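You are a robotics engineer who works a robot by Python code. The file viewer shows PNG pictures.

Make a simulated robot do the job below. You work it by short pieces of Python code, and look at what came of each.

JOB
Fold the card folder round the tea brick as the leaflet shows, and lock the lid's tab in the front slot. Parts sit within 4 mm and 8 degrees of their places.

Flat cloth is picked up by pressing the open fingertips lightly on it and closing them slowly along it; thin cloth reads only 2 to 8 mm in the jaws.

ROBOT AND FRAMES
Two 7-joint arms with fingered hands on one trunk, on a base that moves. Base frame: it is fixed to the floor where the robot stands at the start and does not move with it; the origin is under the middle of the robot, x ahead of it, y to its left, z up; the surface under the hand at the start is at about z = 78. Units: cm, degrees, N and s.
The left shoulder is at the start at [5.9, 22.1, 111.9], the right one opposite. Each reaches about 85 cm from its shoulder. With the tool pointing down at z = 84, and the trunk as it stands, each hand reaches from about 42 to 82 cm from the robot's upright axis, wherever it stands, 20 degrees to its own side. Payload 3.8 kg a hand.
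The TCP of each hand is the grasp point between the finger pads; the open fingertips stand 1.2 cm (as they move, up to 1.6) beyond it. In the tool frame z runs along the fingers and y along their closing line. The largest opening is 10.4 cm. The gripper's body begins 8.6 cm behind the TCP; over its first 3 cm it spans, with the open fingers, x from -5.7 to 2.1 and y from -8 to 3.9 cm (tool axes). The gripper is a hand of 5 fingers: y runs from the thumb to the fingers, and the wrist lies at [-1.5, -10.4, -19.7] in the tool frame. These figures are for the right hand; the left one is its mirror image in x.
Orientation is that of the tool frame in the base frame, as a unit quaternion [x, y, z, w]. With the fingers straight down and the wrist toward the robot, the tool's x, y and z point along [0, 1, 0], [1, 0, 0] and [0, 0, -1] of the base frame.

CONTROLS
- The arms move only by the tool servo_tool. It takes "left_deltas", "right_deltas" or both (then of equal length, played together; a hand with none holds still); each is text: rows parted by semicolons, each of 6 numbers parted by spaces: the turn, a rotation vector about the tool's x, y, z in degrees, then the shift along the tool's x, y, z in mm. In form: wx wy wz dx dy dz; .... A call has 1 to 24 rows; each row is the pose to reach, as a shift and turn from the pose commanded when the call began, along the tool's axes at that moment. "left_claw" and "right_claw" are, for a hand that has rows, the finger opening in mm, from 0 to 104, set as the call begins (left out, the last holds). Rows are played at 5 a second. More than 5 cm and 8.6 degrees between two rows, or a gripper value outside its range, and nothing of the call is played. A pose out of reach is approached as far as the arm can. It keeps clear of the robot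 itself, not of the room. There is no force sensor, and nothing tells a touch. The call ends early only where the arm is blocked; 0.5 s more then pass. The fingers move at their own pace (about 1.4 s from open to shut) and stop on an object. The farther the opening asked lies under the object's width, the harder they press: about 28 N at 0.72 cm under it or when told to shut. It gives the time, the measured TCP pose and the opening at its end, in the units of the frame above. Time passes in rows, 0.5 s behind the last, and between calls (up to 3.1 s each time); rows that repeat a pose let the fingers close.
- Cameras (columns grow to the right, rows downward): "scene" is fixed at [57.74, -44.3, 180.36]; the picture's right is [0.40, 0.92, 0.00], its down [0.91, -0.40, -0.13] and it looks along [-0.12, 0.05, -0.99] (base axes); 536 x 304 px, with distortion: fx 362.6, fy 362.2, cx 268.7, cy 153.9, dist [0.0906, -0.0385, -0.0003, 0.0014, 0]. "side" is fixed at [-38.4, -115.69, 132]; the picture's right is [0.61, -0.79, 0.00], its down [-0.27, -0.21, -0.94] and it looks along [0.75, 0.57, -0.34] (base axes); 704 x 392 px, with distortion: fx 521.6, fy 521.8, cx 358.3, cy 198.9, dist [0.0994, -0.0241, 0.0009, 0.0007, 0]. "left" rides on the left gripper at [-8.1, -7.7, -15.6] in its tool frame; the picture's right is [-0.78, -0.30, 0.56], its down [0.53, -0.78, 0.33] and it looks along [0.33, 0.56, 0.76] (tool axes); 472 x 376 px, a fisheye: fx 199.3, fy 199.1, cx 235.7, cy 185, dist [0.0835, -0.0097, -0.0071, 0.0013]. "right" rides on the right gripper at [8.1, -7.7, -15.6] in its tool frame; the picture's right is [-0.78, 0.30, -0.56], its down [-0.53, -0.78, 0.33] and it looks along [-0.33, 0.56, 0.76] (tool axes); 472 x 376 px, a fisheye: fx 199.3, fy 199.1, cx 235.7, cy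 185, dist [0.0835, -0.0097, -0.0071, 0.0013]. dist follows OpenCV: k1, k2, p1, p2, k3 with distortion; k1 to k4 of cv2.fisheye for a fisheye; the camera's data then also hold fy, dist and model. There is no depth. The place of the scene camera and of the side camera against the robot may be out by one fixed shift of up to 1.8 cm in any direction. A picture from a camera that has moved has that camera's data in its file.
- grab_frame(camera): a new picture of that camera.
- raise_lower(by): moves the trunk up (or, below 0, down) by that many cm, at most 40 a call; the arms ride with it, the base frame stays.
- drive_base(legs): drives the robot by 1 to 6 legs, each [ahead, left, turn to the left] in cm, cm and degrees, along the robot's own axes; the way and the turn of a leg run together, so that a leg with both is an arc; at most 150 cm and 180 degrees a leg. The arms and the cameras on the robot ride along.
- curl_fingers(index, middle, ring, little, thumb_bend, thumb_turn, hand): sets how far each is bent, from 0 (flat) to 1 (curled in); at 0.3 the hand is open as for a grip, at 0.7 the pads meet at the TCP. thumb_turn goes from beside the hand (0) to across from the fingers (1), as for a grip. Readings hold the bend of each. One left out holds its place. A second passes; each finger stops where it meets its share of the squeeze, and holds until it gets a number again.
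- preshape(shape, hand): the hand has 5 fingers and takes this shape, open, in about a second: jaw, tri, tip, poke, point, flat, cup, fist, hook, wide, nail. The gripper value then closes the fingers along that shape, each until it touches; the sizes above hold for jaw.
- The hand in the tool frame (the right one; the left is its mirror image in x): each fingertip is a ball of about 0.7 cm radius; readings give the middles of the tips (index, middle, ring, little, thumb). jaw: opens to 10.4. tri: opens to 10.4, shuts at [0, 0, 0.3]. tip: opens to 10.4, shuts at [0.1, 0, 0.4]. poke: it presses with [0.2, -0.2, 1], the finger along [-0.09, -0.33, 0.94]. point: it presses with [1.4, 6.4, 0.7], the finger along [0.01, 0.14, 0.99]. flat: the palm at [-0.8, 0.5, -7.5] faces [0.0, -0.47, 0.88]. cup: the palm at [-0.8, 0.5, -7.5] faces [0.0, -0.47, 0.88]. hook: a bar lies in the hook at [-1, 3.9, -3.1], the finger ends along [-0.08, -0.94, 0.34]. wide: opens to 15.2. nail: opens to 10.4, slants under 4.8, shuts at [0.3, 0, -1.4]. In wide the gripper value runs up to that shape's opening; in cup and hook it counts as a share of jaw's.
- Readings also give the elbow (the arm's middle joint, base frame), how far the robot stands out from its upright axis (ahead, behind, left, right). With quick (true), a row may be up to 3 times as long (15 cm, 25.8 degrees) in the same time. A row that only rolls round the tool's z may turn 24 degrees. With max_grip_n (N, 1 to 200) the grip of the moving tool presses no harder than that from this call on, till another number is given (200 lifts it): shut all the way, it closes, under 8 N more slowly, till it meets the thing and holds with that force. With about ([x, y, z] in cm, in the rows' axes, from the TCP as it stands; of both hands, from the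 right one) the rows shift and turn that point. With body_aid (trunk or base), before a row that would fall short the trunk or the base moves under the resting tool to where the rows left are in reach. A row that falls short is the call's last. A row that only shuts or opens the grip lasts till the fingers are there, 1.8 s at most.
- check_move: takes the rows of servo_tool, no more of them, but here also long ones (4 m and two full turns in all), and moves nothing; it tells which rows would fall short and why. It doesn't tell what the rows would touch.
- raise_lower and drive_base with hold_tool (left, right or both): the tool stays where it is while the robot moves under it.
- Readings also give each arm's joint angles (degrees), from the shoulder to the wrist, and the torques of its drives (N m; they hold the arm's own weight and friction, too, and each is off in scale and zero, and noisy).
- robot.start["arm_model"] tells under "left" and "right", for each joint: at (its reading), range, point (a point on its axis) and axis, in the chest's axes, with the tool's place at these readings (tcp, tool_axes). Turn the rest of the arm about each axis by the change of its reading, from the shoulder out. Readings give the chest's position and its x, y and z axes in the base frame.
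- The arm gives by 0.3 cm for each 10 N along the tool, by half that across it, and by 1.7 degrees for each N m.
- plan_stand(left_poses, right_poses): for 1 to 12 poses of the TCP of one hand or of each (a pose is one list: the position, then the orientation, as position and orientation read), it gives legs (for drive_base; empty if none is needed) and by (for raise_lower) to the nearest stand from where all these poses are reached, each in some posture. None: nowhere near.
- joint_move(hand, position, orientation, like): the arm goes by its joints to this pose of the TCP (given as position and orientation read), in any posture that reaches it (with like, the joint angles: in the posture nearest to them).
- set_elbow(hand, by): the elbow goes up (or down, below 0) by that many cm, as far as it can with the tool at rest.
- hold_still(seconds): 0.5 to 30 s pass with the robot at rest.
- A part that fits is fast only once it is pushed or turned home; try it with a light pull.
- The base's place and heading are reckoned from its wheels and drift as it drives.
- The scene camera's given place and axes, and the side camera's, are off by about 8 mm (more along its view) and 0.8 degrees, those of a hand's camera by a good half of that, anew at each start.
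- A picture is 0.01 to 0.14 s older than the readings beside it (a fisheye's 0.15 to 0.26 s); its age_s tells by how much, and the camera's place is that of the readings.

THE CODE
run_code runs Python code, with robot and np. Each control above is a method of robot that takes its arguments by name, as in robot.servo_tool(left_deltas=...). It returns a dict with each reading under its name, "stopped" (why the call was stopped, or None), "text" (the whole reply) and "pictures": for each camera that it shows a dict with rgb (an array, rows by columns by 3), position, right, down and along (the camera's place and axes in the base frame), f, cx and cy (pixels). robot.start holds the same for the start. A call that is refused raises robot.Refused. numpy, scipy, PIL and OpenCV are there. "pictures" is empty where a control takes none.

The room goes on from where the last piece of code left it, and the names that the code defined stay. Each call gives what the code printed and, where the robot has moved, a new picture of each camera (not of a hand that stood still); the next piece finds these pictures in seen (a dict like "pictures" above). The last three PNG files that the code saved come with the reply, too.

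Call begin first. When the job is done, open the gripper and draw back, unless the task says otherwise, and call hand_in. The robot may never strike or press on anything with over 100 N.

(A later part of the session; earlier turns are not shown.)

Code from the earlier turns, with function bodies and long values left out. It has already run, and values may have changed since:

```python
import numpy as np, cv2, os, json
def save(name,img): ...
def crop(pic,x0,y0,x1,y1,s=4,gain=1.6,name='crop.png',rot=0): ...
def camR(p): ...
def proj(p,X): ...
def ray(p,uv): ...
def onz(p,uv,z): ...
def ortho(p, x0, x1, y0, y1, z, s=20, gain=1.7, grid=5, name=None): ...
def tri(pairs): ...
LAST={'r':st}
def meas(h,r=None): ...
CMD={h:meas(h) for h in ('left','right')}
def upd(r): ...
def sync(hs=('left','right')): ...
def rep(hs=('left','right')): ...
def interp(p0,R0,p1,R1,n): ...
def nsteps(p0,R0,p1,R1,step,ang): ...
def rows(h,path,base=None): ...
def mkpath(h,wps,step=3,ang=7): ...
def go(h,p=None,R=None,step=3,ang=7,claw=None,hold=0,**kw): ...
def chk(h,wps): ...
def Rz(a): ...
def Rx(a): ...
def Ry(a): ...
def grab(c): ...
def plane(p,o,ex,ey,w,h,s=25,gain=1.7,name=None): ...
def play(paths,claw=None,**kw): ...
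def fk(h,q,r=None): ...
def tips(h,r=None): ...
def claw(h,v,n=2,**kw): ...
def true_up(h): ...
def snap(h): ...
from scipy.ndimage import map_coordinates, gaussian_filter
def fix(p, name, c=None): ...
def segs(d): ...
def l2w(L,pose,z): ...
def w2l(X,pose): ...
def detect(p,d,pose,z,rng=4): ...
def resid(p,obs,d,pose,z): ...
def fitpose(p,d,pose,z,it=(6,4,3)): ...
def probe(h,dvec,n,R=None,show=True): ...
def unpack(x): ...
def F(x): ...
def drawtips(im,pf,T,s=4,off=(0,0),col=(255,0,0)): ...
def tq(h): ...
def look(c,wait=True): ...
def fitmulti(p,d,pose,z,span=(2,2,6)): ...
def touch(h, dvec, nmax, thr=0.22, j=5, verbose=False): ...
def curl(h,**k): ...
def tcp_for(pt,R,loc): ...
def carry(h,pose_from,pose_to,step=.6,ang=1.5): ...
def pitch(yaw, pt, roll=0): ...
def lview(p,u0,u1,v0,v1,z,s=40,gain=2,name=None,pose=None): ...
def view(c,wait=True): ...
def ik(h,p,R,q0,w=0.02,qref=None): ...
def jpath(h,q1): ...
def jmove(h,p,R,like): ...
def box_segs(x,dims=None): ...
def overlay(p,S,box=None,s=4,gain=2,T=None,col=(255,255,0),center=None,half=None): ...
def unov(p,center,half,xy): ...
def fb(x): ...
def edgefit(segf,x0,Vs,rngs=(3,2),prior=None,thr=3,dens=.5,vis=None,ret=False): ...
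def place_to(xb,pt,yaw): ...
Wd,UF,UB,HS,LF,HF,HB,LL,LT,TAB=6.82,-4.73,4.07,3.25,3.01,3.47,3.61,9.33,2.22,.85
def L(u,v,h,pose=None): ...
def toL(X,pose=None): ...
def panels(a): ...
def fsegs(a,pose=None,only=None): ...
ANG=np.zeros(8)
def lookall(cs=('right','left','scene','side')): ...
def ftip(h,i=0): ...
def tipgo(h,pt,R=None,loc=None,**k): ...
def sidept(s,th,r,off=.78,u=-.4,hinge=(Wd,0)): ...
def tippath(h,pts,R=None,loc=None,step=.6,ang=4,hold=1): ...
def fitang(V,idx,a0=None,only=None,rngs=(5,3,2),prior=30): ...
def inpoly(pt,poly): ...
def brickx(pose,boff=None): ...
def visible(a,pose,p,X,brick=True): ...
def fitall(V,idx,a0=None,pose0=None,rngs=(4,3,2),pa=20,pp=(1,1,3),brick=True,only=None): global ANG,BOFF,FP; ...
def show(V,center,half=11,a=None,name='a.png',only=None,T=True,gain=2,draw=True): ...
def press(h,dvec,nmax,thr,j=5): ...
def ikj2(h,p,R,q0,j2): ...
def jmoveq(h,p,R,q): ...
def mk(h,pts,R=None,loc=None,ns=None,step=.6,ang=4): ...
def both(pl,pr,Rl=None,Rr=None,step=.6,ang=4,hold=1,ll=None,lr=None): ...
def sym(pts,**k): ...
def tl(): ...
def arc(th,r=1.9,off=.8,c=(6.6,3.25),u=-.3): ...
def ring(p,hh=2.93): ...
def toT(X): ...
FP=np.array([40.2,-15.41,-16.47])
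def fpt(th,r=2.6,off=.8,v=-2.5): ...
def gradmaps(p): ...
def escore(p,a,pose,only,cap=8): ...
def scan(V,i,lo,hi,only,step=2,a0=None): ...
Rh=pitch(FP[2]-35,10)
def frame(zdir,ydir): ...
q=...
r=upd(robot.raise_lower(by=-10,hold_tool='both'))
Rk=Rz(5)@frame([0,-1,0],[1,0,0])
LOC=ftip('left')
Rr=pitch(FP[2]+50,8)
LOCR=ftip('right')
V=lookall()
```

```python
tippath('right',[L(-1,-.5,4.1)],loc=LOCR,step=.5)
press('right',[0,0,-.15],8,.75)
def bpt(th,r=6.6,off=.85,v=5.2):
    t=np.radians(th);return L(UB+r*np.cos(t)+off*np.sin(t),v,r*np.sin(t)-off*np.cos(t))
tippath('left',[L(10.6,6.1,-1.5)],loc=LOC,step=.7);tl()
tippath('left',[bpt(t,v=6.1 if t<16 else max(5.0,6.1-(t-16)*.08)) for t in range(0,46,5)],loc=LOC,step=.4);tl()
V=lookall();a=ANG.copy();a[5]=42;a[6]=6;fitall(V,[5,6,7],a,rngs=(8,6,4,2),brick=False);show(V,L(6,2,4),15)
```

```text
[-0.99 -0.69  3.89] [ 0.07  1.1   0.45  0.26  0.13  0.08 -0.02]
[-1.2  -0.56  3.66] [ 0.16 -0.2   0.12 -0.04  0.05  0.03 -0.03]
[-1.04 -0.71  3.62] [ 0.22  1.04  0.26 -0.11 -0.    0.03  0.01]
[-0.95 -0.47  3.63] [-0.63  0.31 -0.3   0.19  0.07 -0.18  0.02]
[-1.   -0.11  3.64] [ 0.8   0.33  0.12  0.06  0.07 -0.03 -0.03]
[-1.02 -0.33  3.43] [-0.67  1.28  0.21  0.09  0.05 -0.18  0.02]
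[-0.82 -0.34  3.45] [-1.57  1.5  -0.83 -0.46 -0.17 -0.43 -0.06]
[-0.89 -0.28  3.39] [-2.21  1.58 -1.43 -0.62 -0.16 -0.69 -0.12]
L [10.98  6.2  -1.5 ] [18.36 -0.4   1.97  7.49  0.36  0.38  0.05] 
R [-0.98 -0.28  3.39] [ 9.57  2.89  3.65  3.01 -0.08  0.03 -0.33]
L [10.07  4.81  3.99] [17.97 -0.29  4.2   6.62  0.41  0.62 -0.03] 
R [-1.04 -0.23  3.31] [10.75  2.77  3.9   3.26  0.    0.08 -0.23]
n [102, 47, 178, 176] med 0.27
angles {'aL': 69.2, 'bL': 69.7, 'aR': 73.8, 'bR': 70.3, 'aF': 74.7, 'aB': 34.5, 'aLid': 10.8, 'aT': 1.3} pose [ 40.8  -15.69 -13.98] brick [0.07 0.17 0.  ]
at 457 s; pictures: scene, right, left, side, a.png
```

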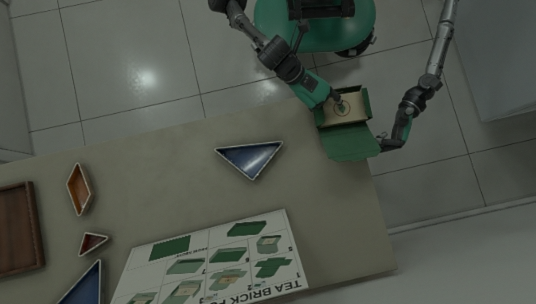

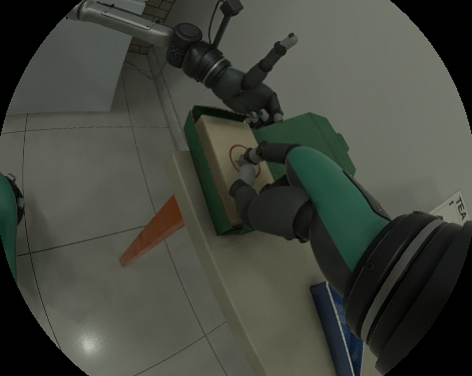

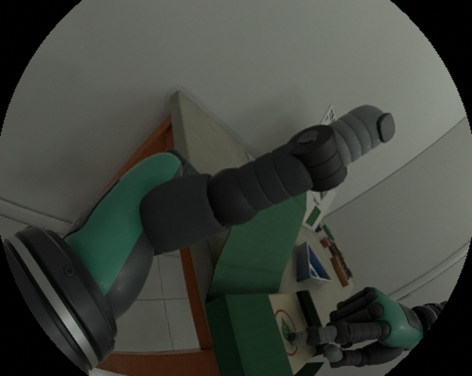

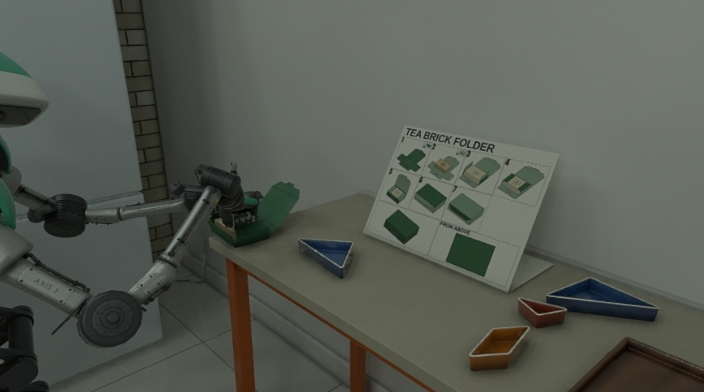

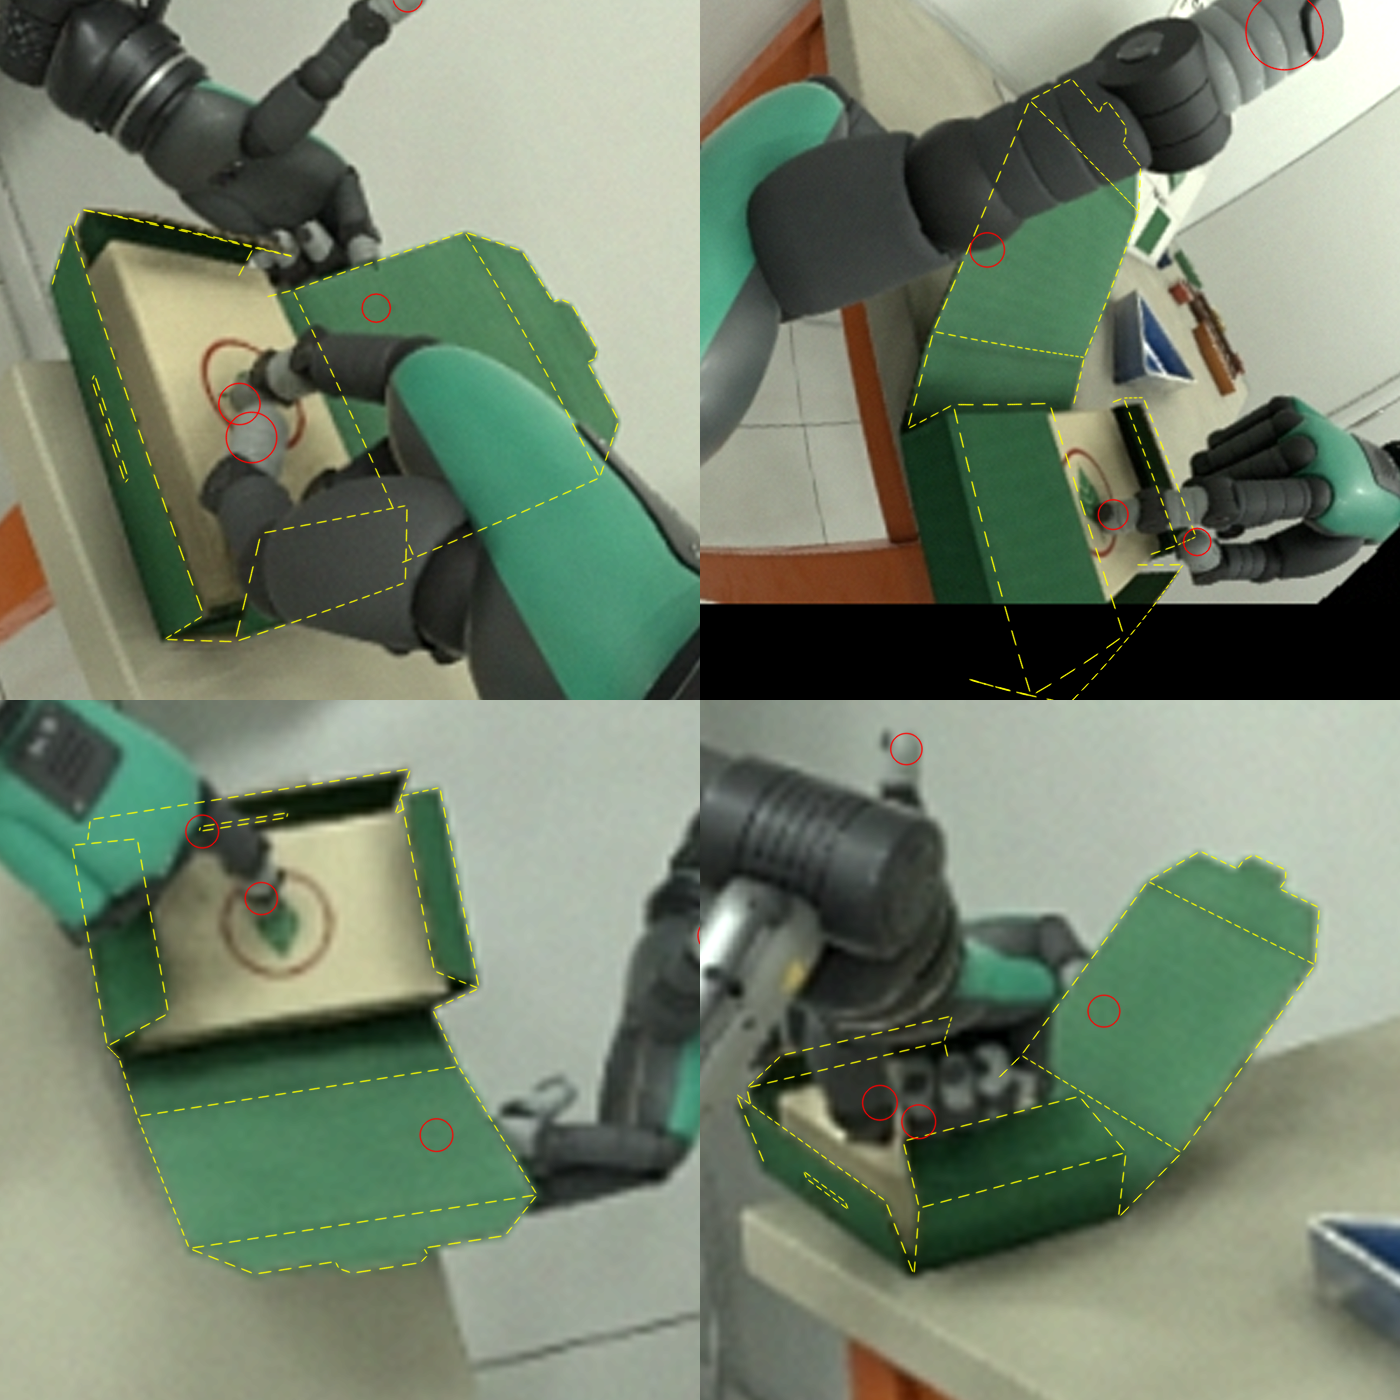

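```python
tippath('left',[bpt(t,r=6.6-(t-45)*.02,v=5.0) for t in range(50,96,5)],loc=LOC,step=.4);tl()
V=lookall();a=ANG.copy();a[5]=85;a[6]=10;fitall(V,[5,6,7],a,rngs=(8,6,4,2),brick=False);show(V,L(3,1,6),14)
```

```text
L [5.04 4.8  5.61] [15.76  1.36  5.92  5.53  0.06  0.81 -0.08] 
R [-1.12 -0.3   3.36] [ 9.71  2.85  3.51  2.64 -0.09 -0.04 -0.28]
n [102, 64, 133, 156] med 0.36
angles {'aL': 69.2, 'bL': 69.7, 'aR': 73.8, 'bR': 70.3, 'aF': 74.7, 'aB': 74.4, 'aLid': 22.3, 'aT': -15.1} pose [ 40.72 -15.68 -13.9 ] brick [0.07 0.17 0.  ]
at 462 s; pictures: scene, right, left, side, a.png
```

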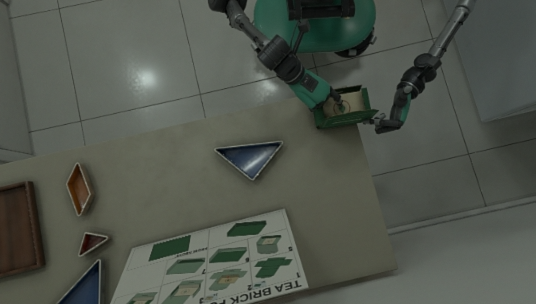

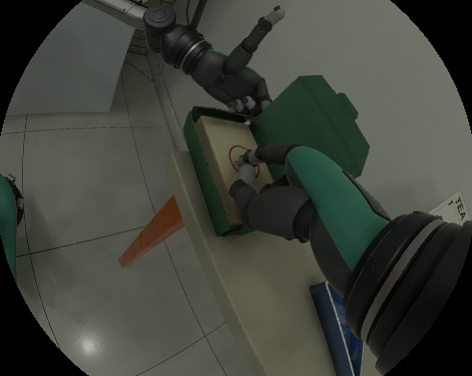

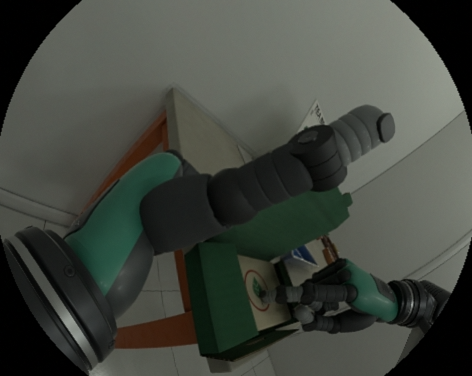

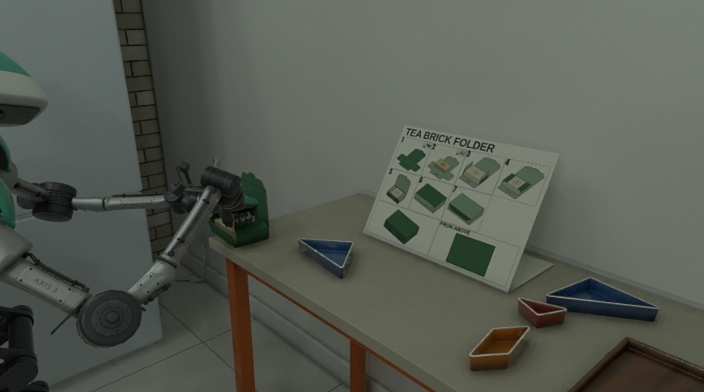

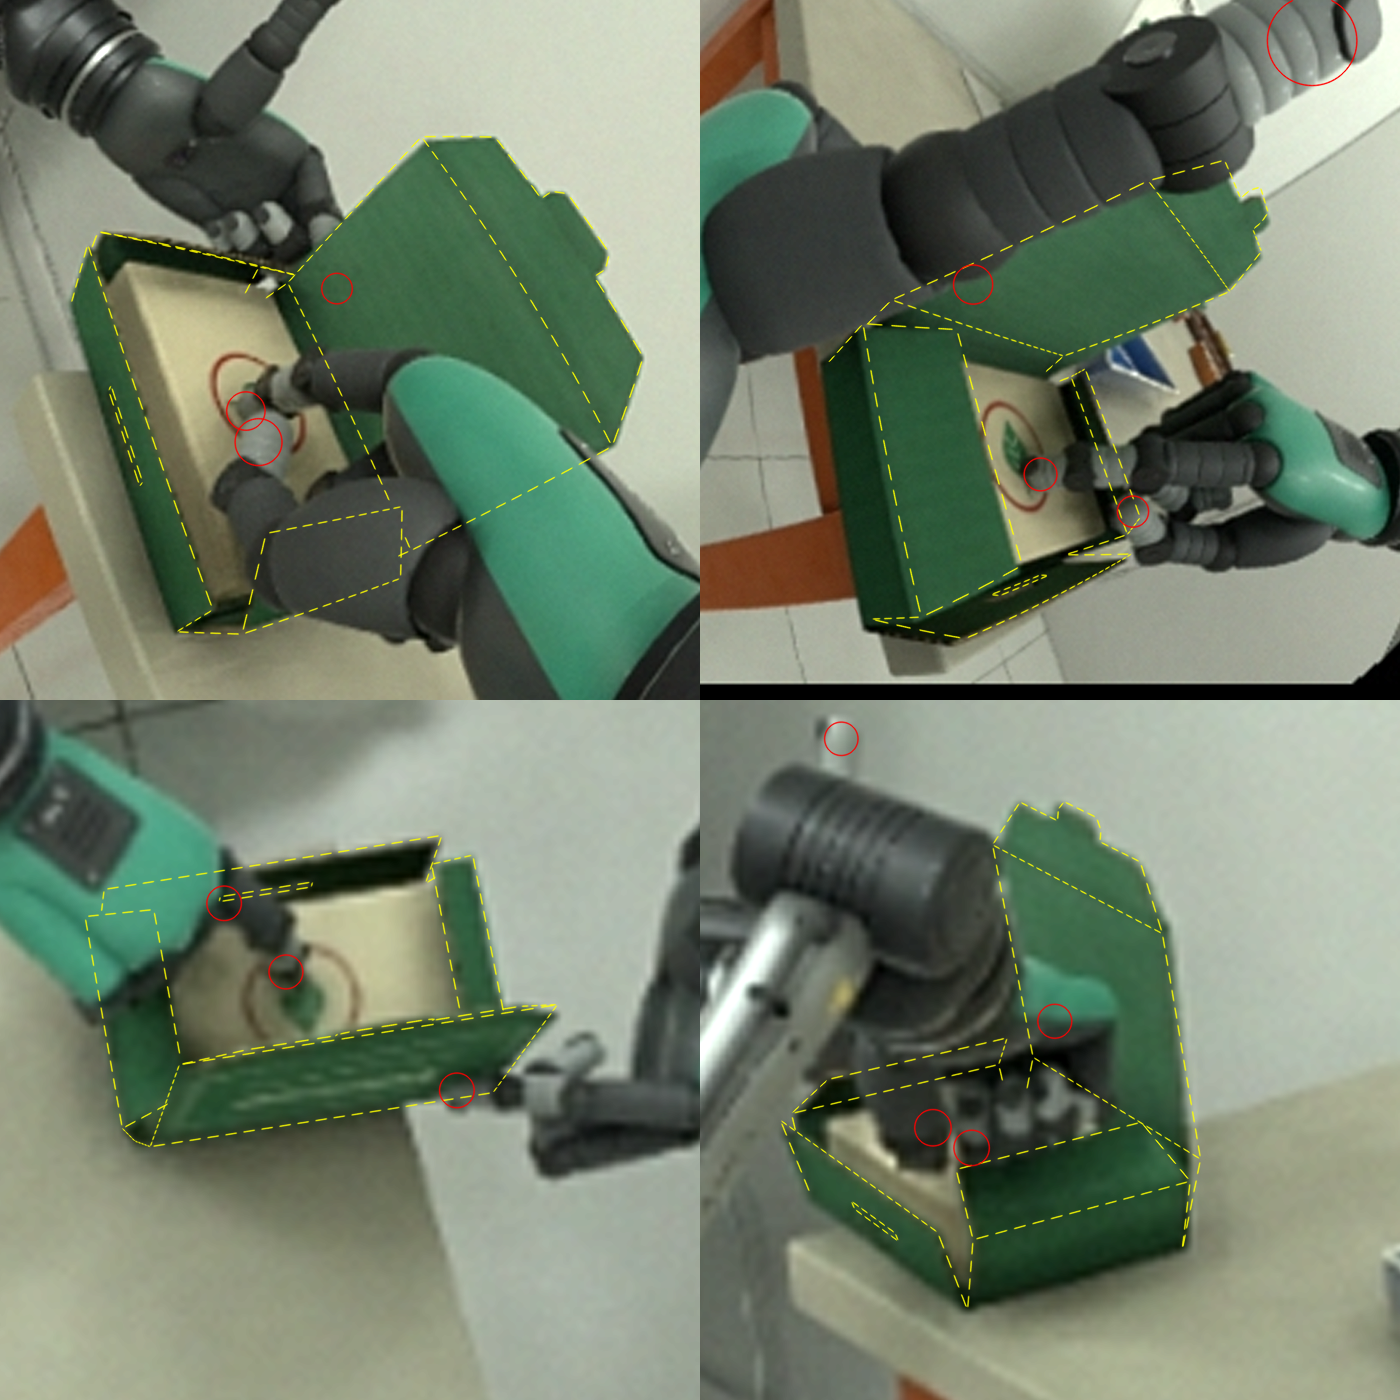

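```python
tippath('left',[L(4.9,5,4.3)],loc=LOC,step=.25,hold=3);tl()
V=lookall();a=ANG.copy();a[5]=88;a[6]=5;a[7]=0;fitall(V,[5,6],a,rngs=(8,6,4,2),brick=False);show(V,L(3,1,6),14,name='b.png')
tippath('left',[L(6.5,5,4.0),L(8.8,5.4,3.2),L(9.5,10,3.5)],loc=LOC,step=.5)
go('right',CMD['right'][0]+[0,0,3],step=.7)
V=lookall();a=ANG.copy();a[5]=65;a[6]=0;a[7]=0;ANG=a;ANG[5]=scan(V,5,50,85,['B','lid','T']);fitall(V,[5,6,7],rngs=(5,3,2),brick=False);show(V,L(3,1,6),14)
```

```text
L [5.48 4.86 4.25] [16.58  1.64  4.78  6.18  0.07  0.79 -0.01] 
R [-1.04 -0.31  3.38] [ 9.83  2.78  3.65  3.03 -0.06  0.03 -0.28]
n [71, 110, 153, 144] med 0.52
angles {'aL': 69.2, 'bL': 69.7, 'aR': 73.8, 'bR': 70.3, 'aF': 74.7, 'aB': 77.3, 'aLid': 9.2, 'aT': 0.0} pose [ 40.49 -15.61 -14.63] brick [0.07 0.17 0.  ]
aB 54.0 {'right': 56.0, 'left': 54.0, 'scene': 80.0, 'side': 54.0}
n [111, 119, 185, 187] med 0.4
angles {'aL': 69.2, 'bL': 69.7, 'aR': 73.8, 'bR': 70.3, 'aF': 74.7, 'aB': 51.4, 'aLid': 4.9, 'aT': -0.6} pose [ 40.59 -15.67 -14.22] brick [0.07 0.17 0.  ]
at 470 s; pictures: scene, right, left, side, b.png, a.png
```

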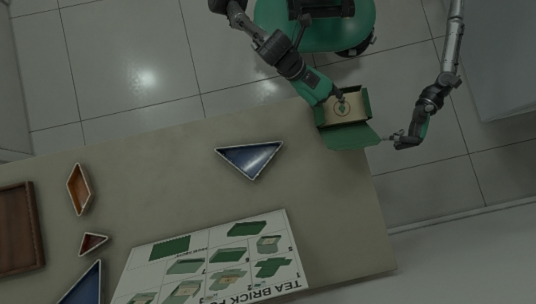

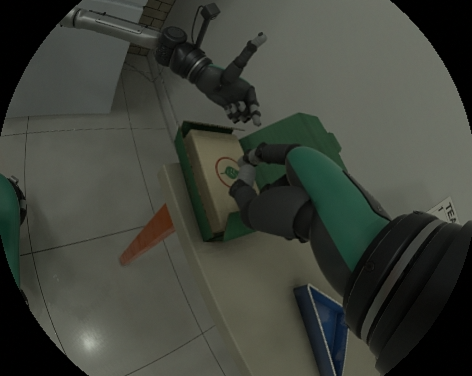

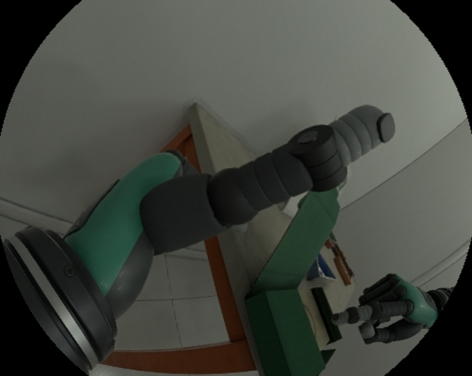

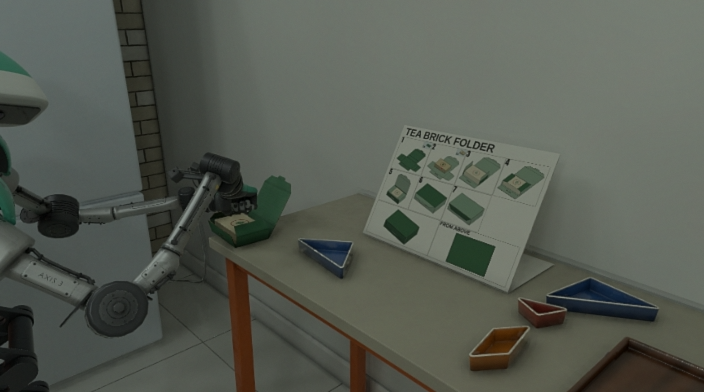

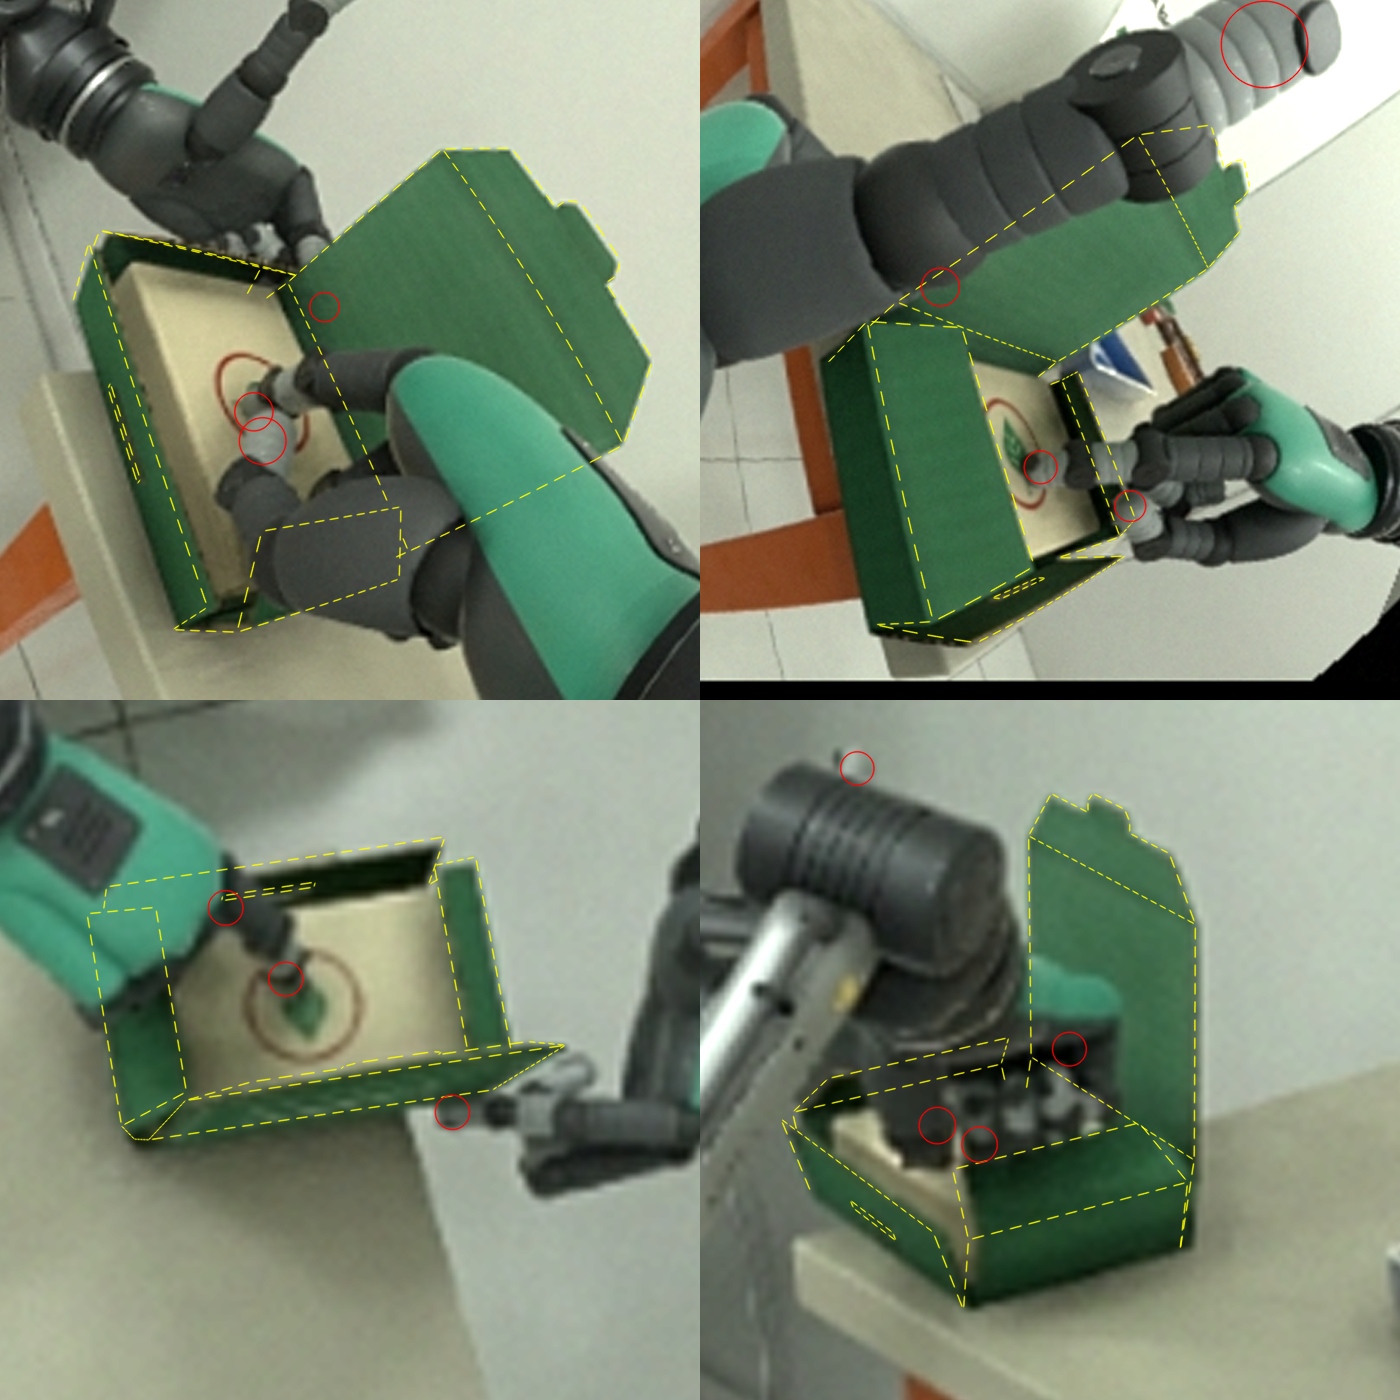

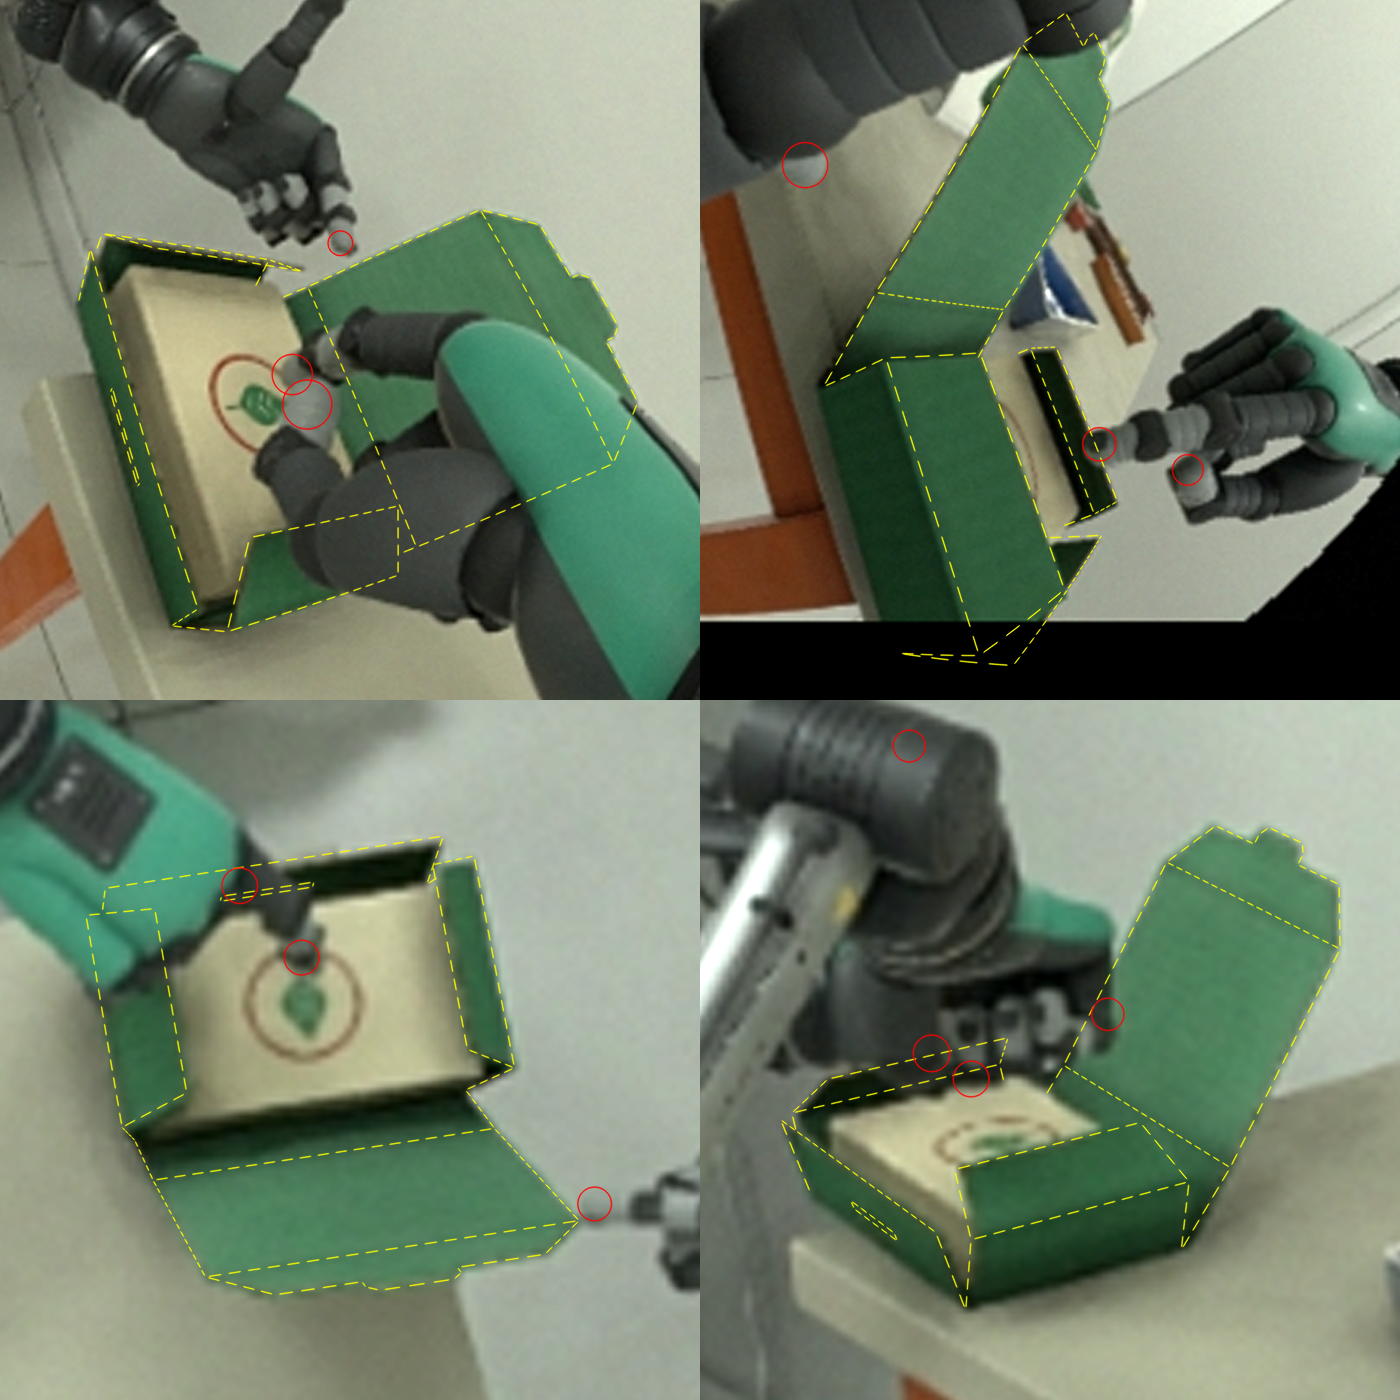

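```python
Rv=pitch(FP[2],0)
wp=[(L(-4,-10,12),Rr),(L(2,-13,9),Rv),(L(12,-12.5,7),Rv)]
print(chk('right',wp))
play({'right':mkpath('right',wp,step=2,ang=5)});rep(['right'])
p=look('right')
Pn=panels(ANG);tt=Pn['T'];ctr=L(*((tt[2]+tt[7])/2))
a=overlay(p,[],center=ctr,half=4.5,gain=2.2)
g=a.astype(float).mean(2);g=gaussian_filter(g,2);m=np.median(g[300:500,200:500]);b=np.clip((g-m)*9+128,0,255).astype(np.uint8)
save('a.png',np.hstack([a,np.dstack([b]*3)]))
```

```text
every row is in reach
right fingertips at the last pose, as now bent (base frame): [[55.4, -31.0, 85.2], [48.2, -31.5, 90.9], [47.5, -33.0, 91.5], [47.2, -34.2, 91.9], [52.5, -29.9, 87.9]]
right p [ 49.26 -30.71  85.26] err [0.11 0.03 0.04] rot err [ 0.25  0.05 -0.16] open 9.58 J [ 89.  10. -31.  56.  28. -81.  14.] elb [  9. -28.  92.]
at 476 s; pictures: scene, right, side, a.png
```

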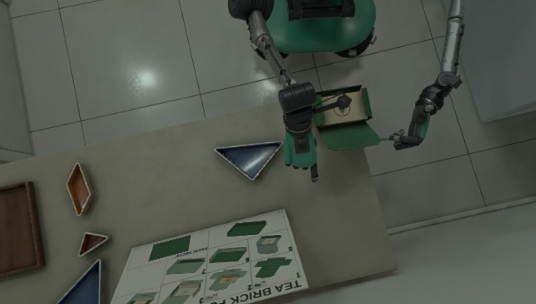

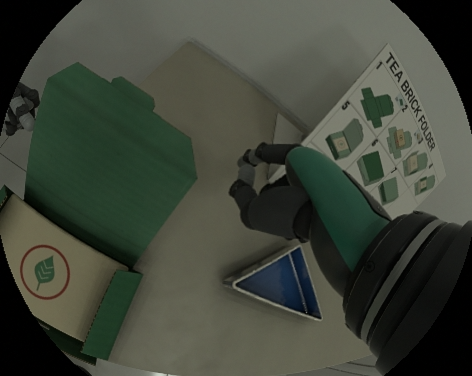

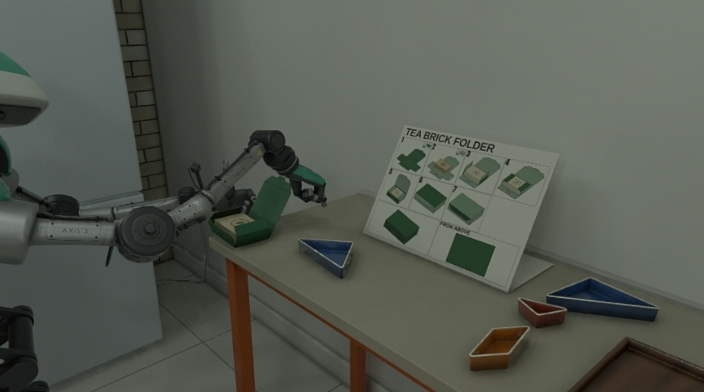

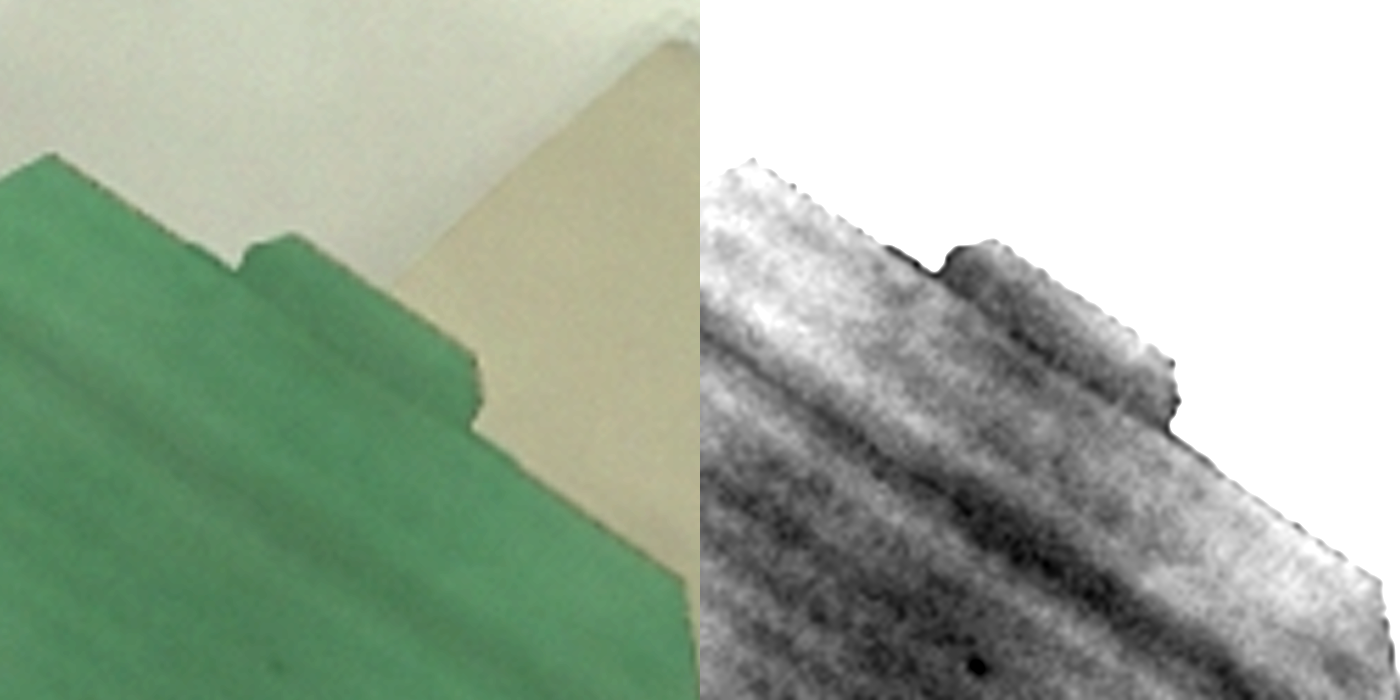

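```python
play({'right':mkpath('right',[(L(2,-13,9),Rv),(L(-8,-10,11),Rr)],step=2,ang=5)})
upd(robot.preshape(shape='poke',hand='right'));upd(robot.hold_still(seconds=1));LOCR=ftip('right');print(LOCR)
Rr=pitch(FP[2]+35,30)
print(chk('right',[(tcp_for(L(-11,-2,8),Rr,LOCR),Rr),(tcp_for(L(-9,4.3,2.4),Rr,LOCR),Rr),(tcp_for(L(-5,4.3,2.4),Rr,LOCR),Rr)]))
tippath('right',[L(-11,-2,8),L(-10,3,4),L(-8.3,4.3,2.4)],R=[Rr]*3,loc=LOCR,step=1.5,ang=4);true_up('right')
LOC=ftip('left');print(LOC)
tippath('left',[L(8,9,1.9)],loc=LOC,step=1);true_up('left');tippath('left',[L(7.7,4.7,1.9)],loc=LOC,step=.7);rep();tl()
V=lookall();fitall(V,[4,5,6],rngs=(4,2),brick=False);show(V,L(0,2,4),14)
```

```text
[0.28 0.02 0.35]
every row is in reach
right fingertips at the last pose, as now bent (base frame): [[36.7, -10.4, 80.6], [34.6, -12.4, 84.8], [34.4, -14.2, 85.3], [34.5, -15.6, 85.9], [34.3, -10.9, 84.3]]
[-0.25 -0.14  0.27]
left p [ 49.3  -13.05  79.88] err [-0.09 -0.28  0.01] rot err [ 0.29  0.03 -0.1 ] open 12.6 J [ 51.  24. -34.  79. 109. -18.  17.] elb [18. 30. 78.]
right p [33.62 -9.92 80.81] err [ 0.1  -0.12 -0.1 ] rot err [ 0.29 -0.02 -0.13] open 0.0 J [ 35.  16. -24. 125.  30. -63.  -1.] elb [ -9. -25.  73.]
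L [7.69 4.4  1.91] [17.33  1.1   3.82  6.77  0.19  0.74  0.02] 
R [-8.17  4.21  2.3 ] [ 7.99 -0.81  3.26  5.09  0.07  1.29 -0.2 ]
n [38, 55, 171, 177] med 0.38
angles {'aL': 69.2, 'bL': 69.7, 'aR': 73.8, 'bR': 70.3, 'aF': 73.3, 'aB': 49.8, 'aLid': 7.4, 'aT': -0.6} pose [ 40.68 -15.64 -13.96] brick [0.07 0.17 0.  ]
at 490 s; pictures: scene, right, left, side, a.png
```

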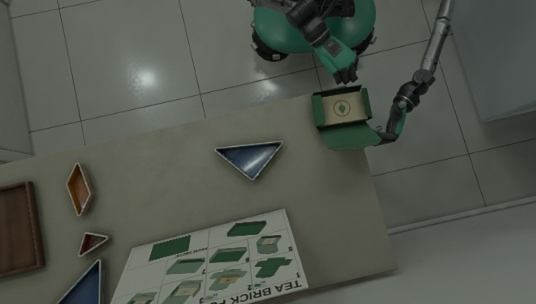

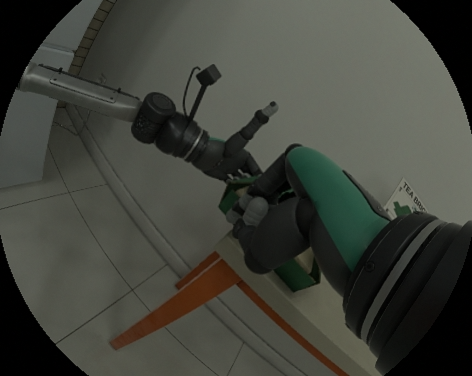

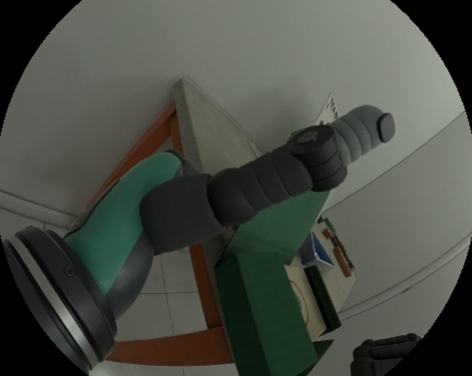

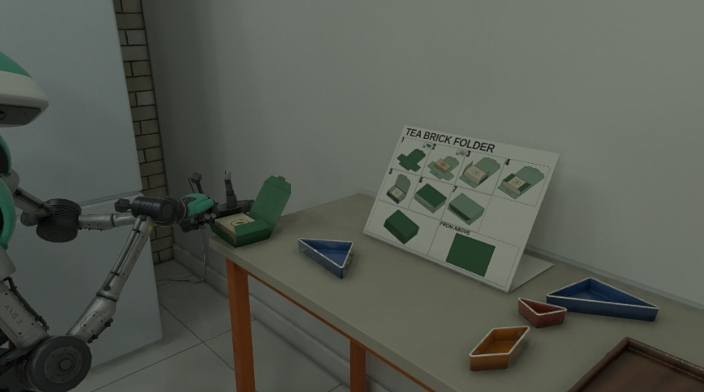

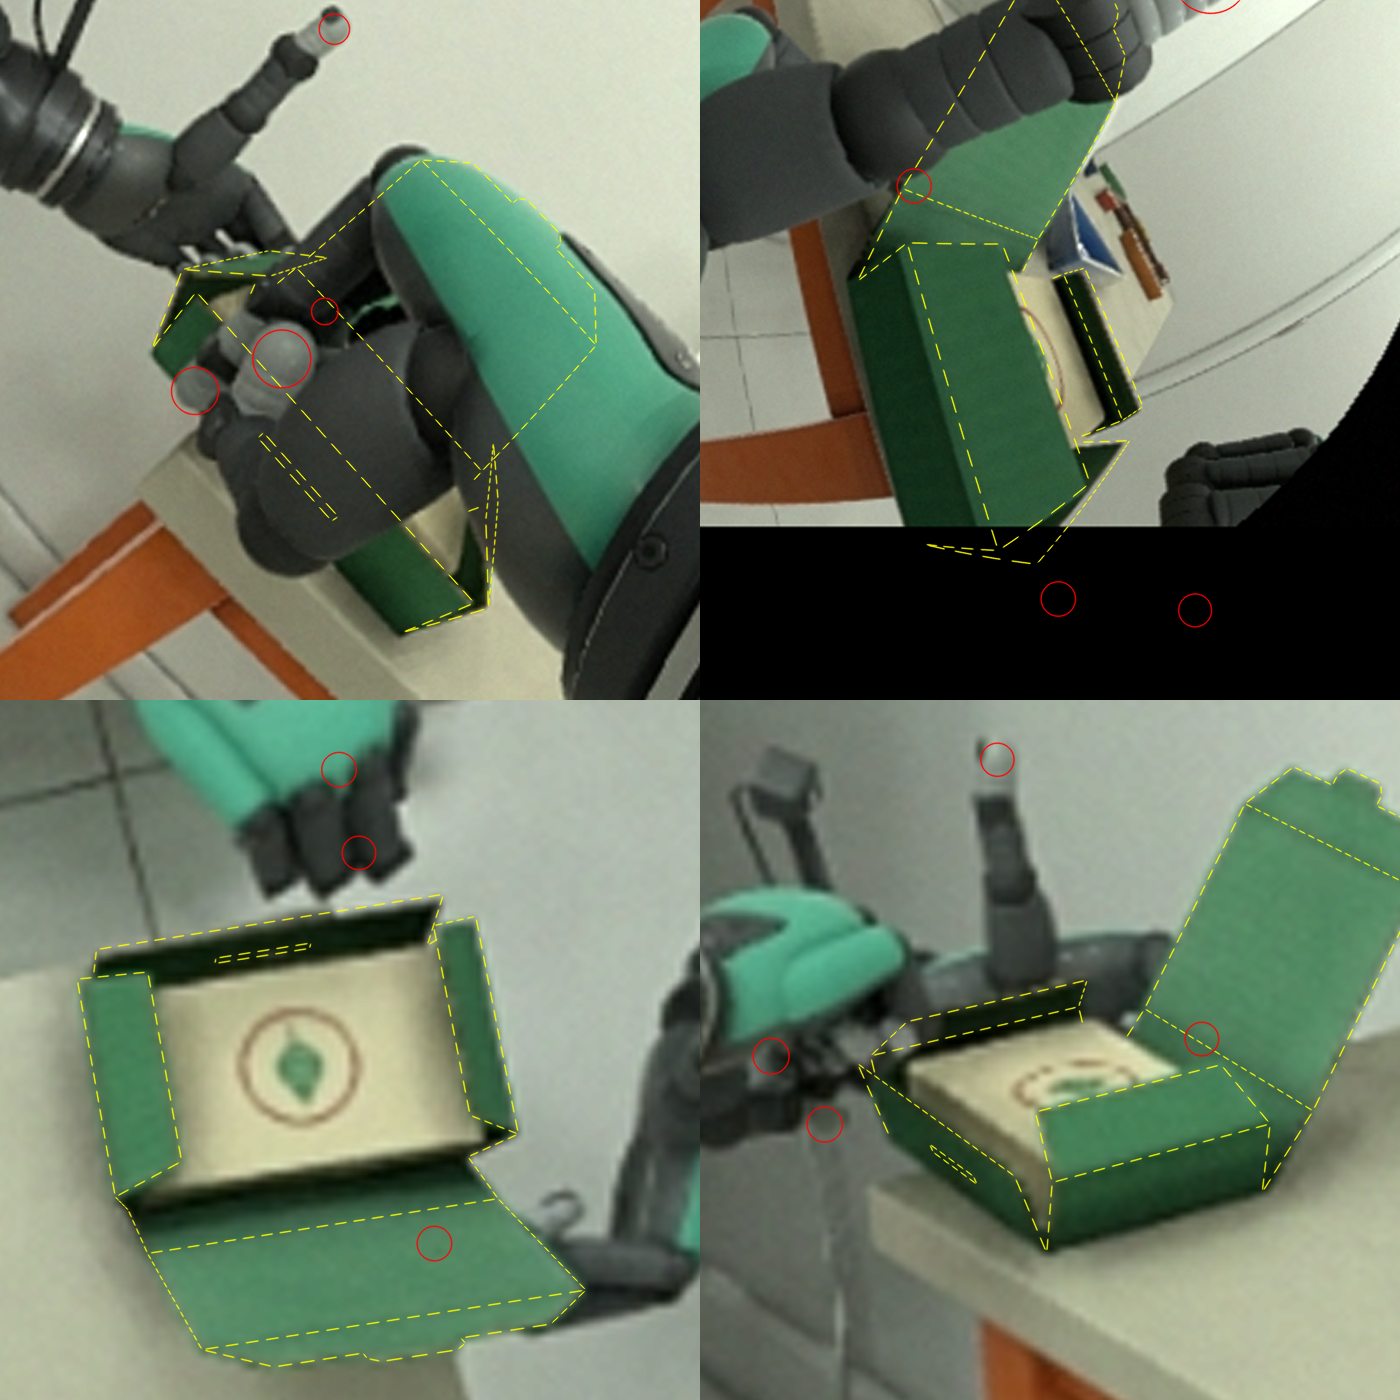

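```python
both([L(7.0,4.7,2.0),L(6.0,4.7,2.3),L(5.3,4.7,2.4)],[L(-6.8,4.1,2.4),L(-6.0,4.1,2.4),L(-5.4,4.1,2.4)],step=.2,hold=3);tl()
V=lookall();a=ANG.copy();a[4:7]=[97,84,6];fitall(V,[4,5,6],a,rngs=(6,4,2),brick=False);show(V,L(0,1,5),13);print(ring(V['scene'],3.1))
```

```text
L [5.29 4.56 2.34] [15.97  0.5   4.39  6.43  0.2   0.66 -0.06] 
R [-4.95  4.11  2.36] [ 8.93  0.02  3.72  4.86 -0.27  1.43 -0.22]
n [73, 74, 166, 174] med 0.39
angles {'aL': 69.2, 'bL': 69.7, 'aR': 73.8, 'bR': 70.3, 'aF': 97.1, 'aB': 89.0, 'aLid': -9.5, 'aT': -0.6} pose [ 40.77 -15.78 -14.19] brick [0.07 0.17 0.  ]
[0.01 0.32 2.18]
at 495 s; pictures: scene, right, left, side, a.png
```

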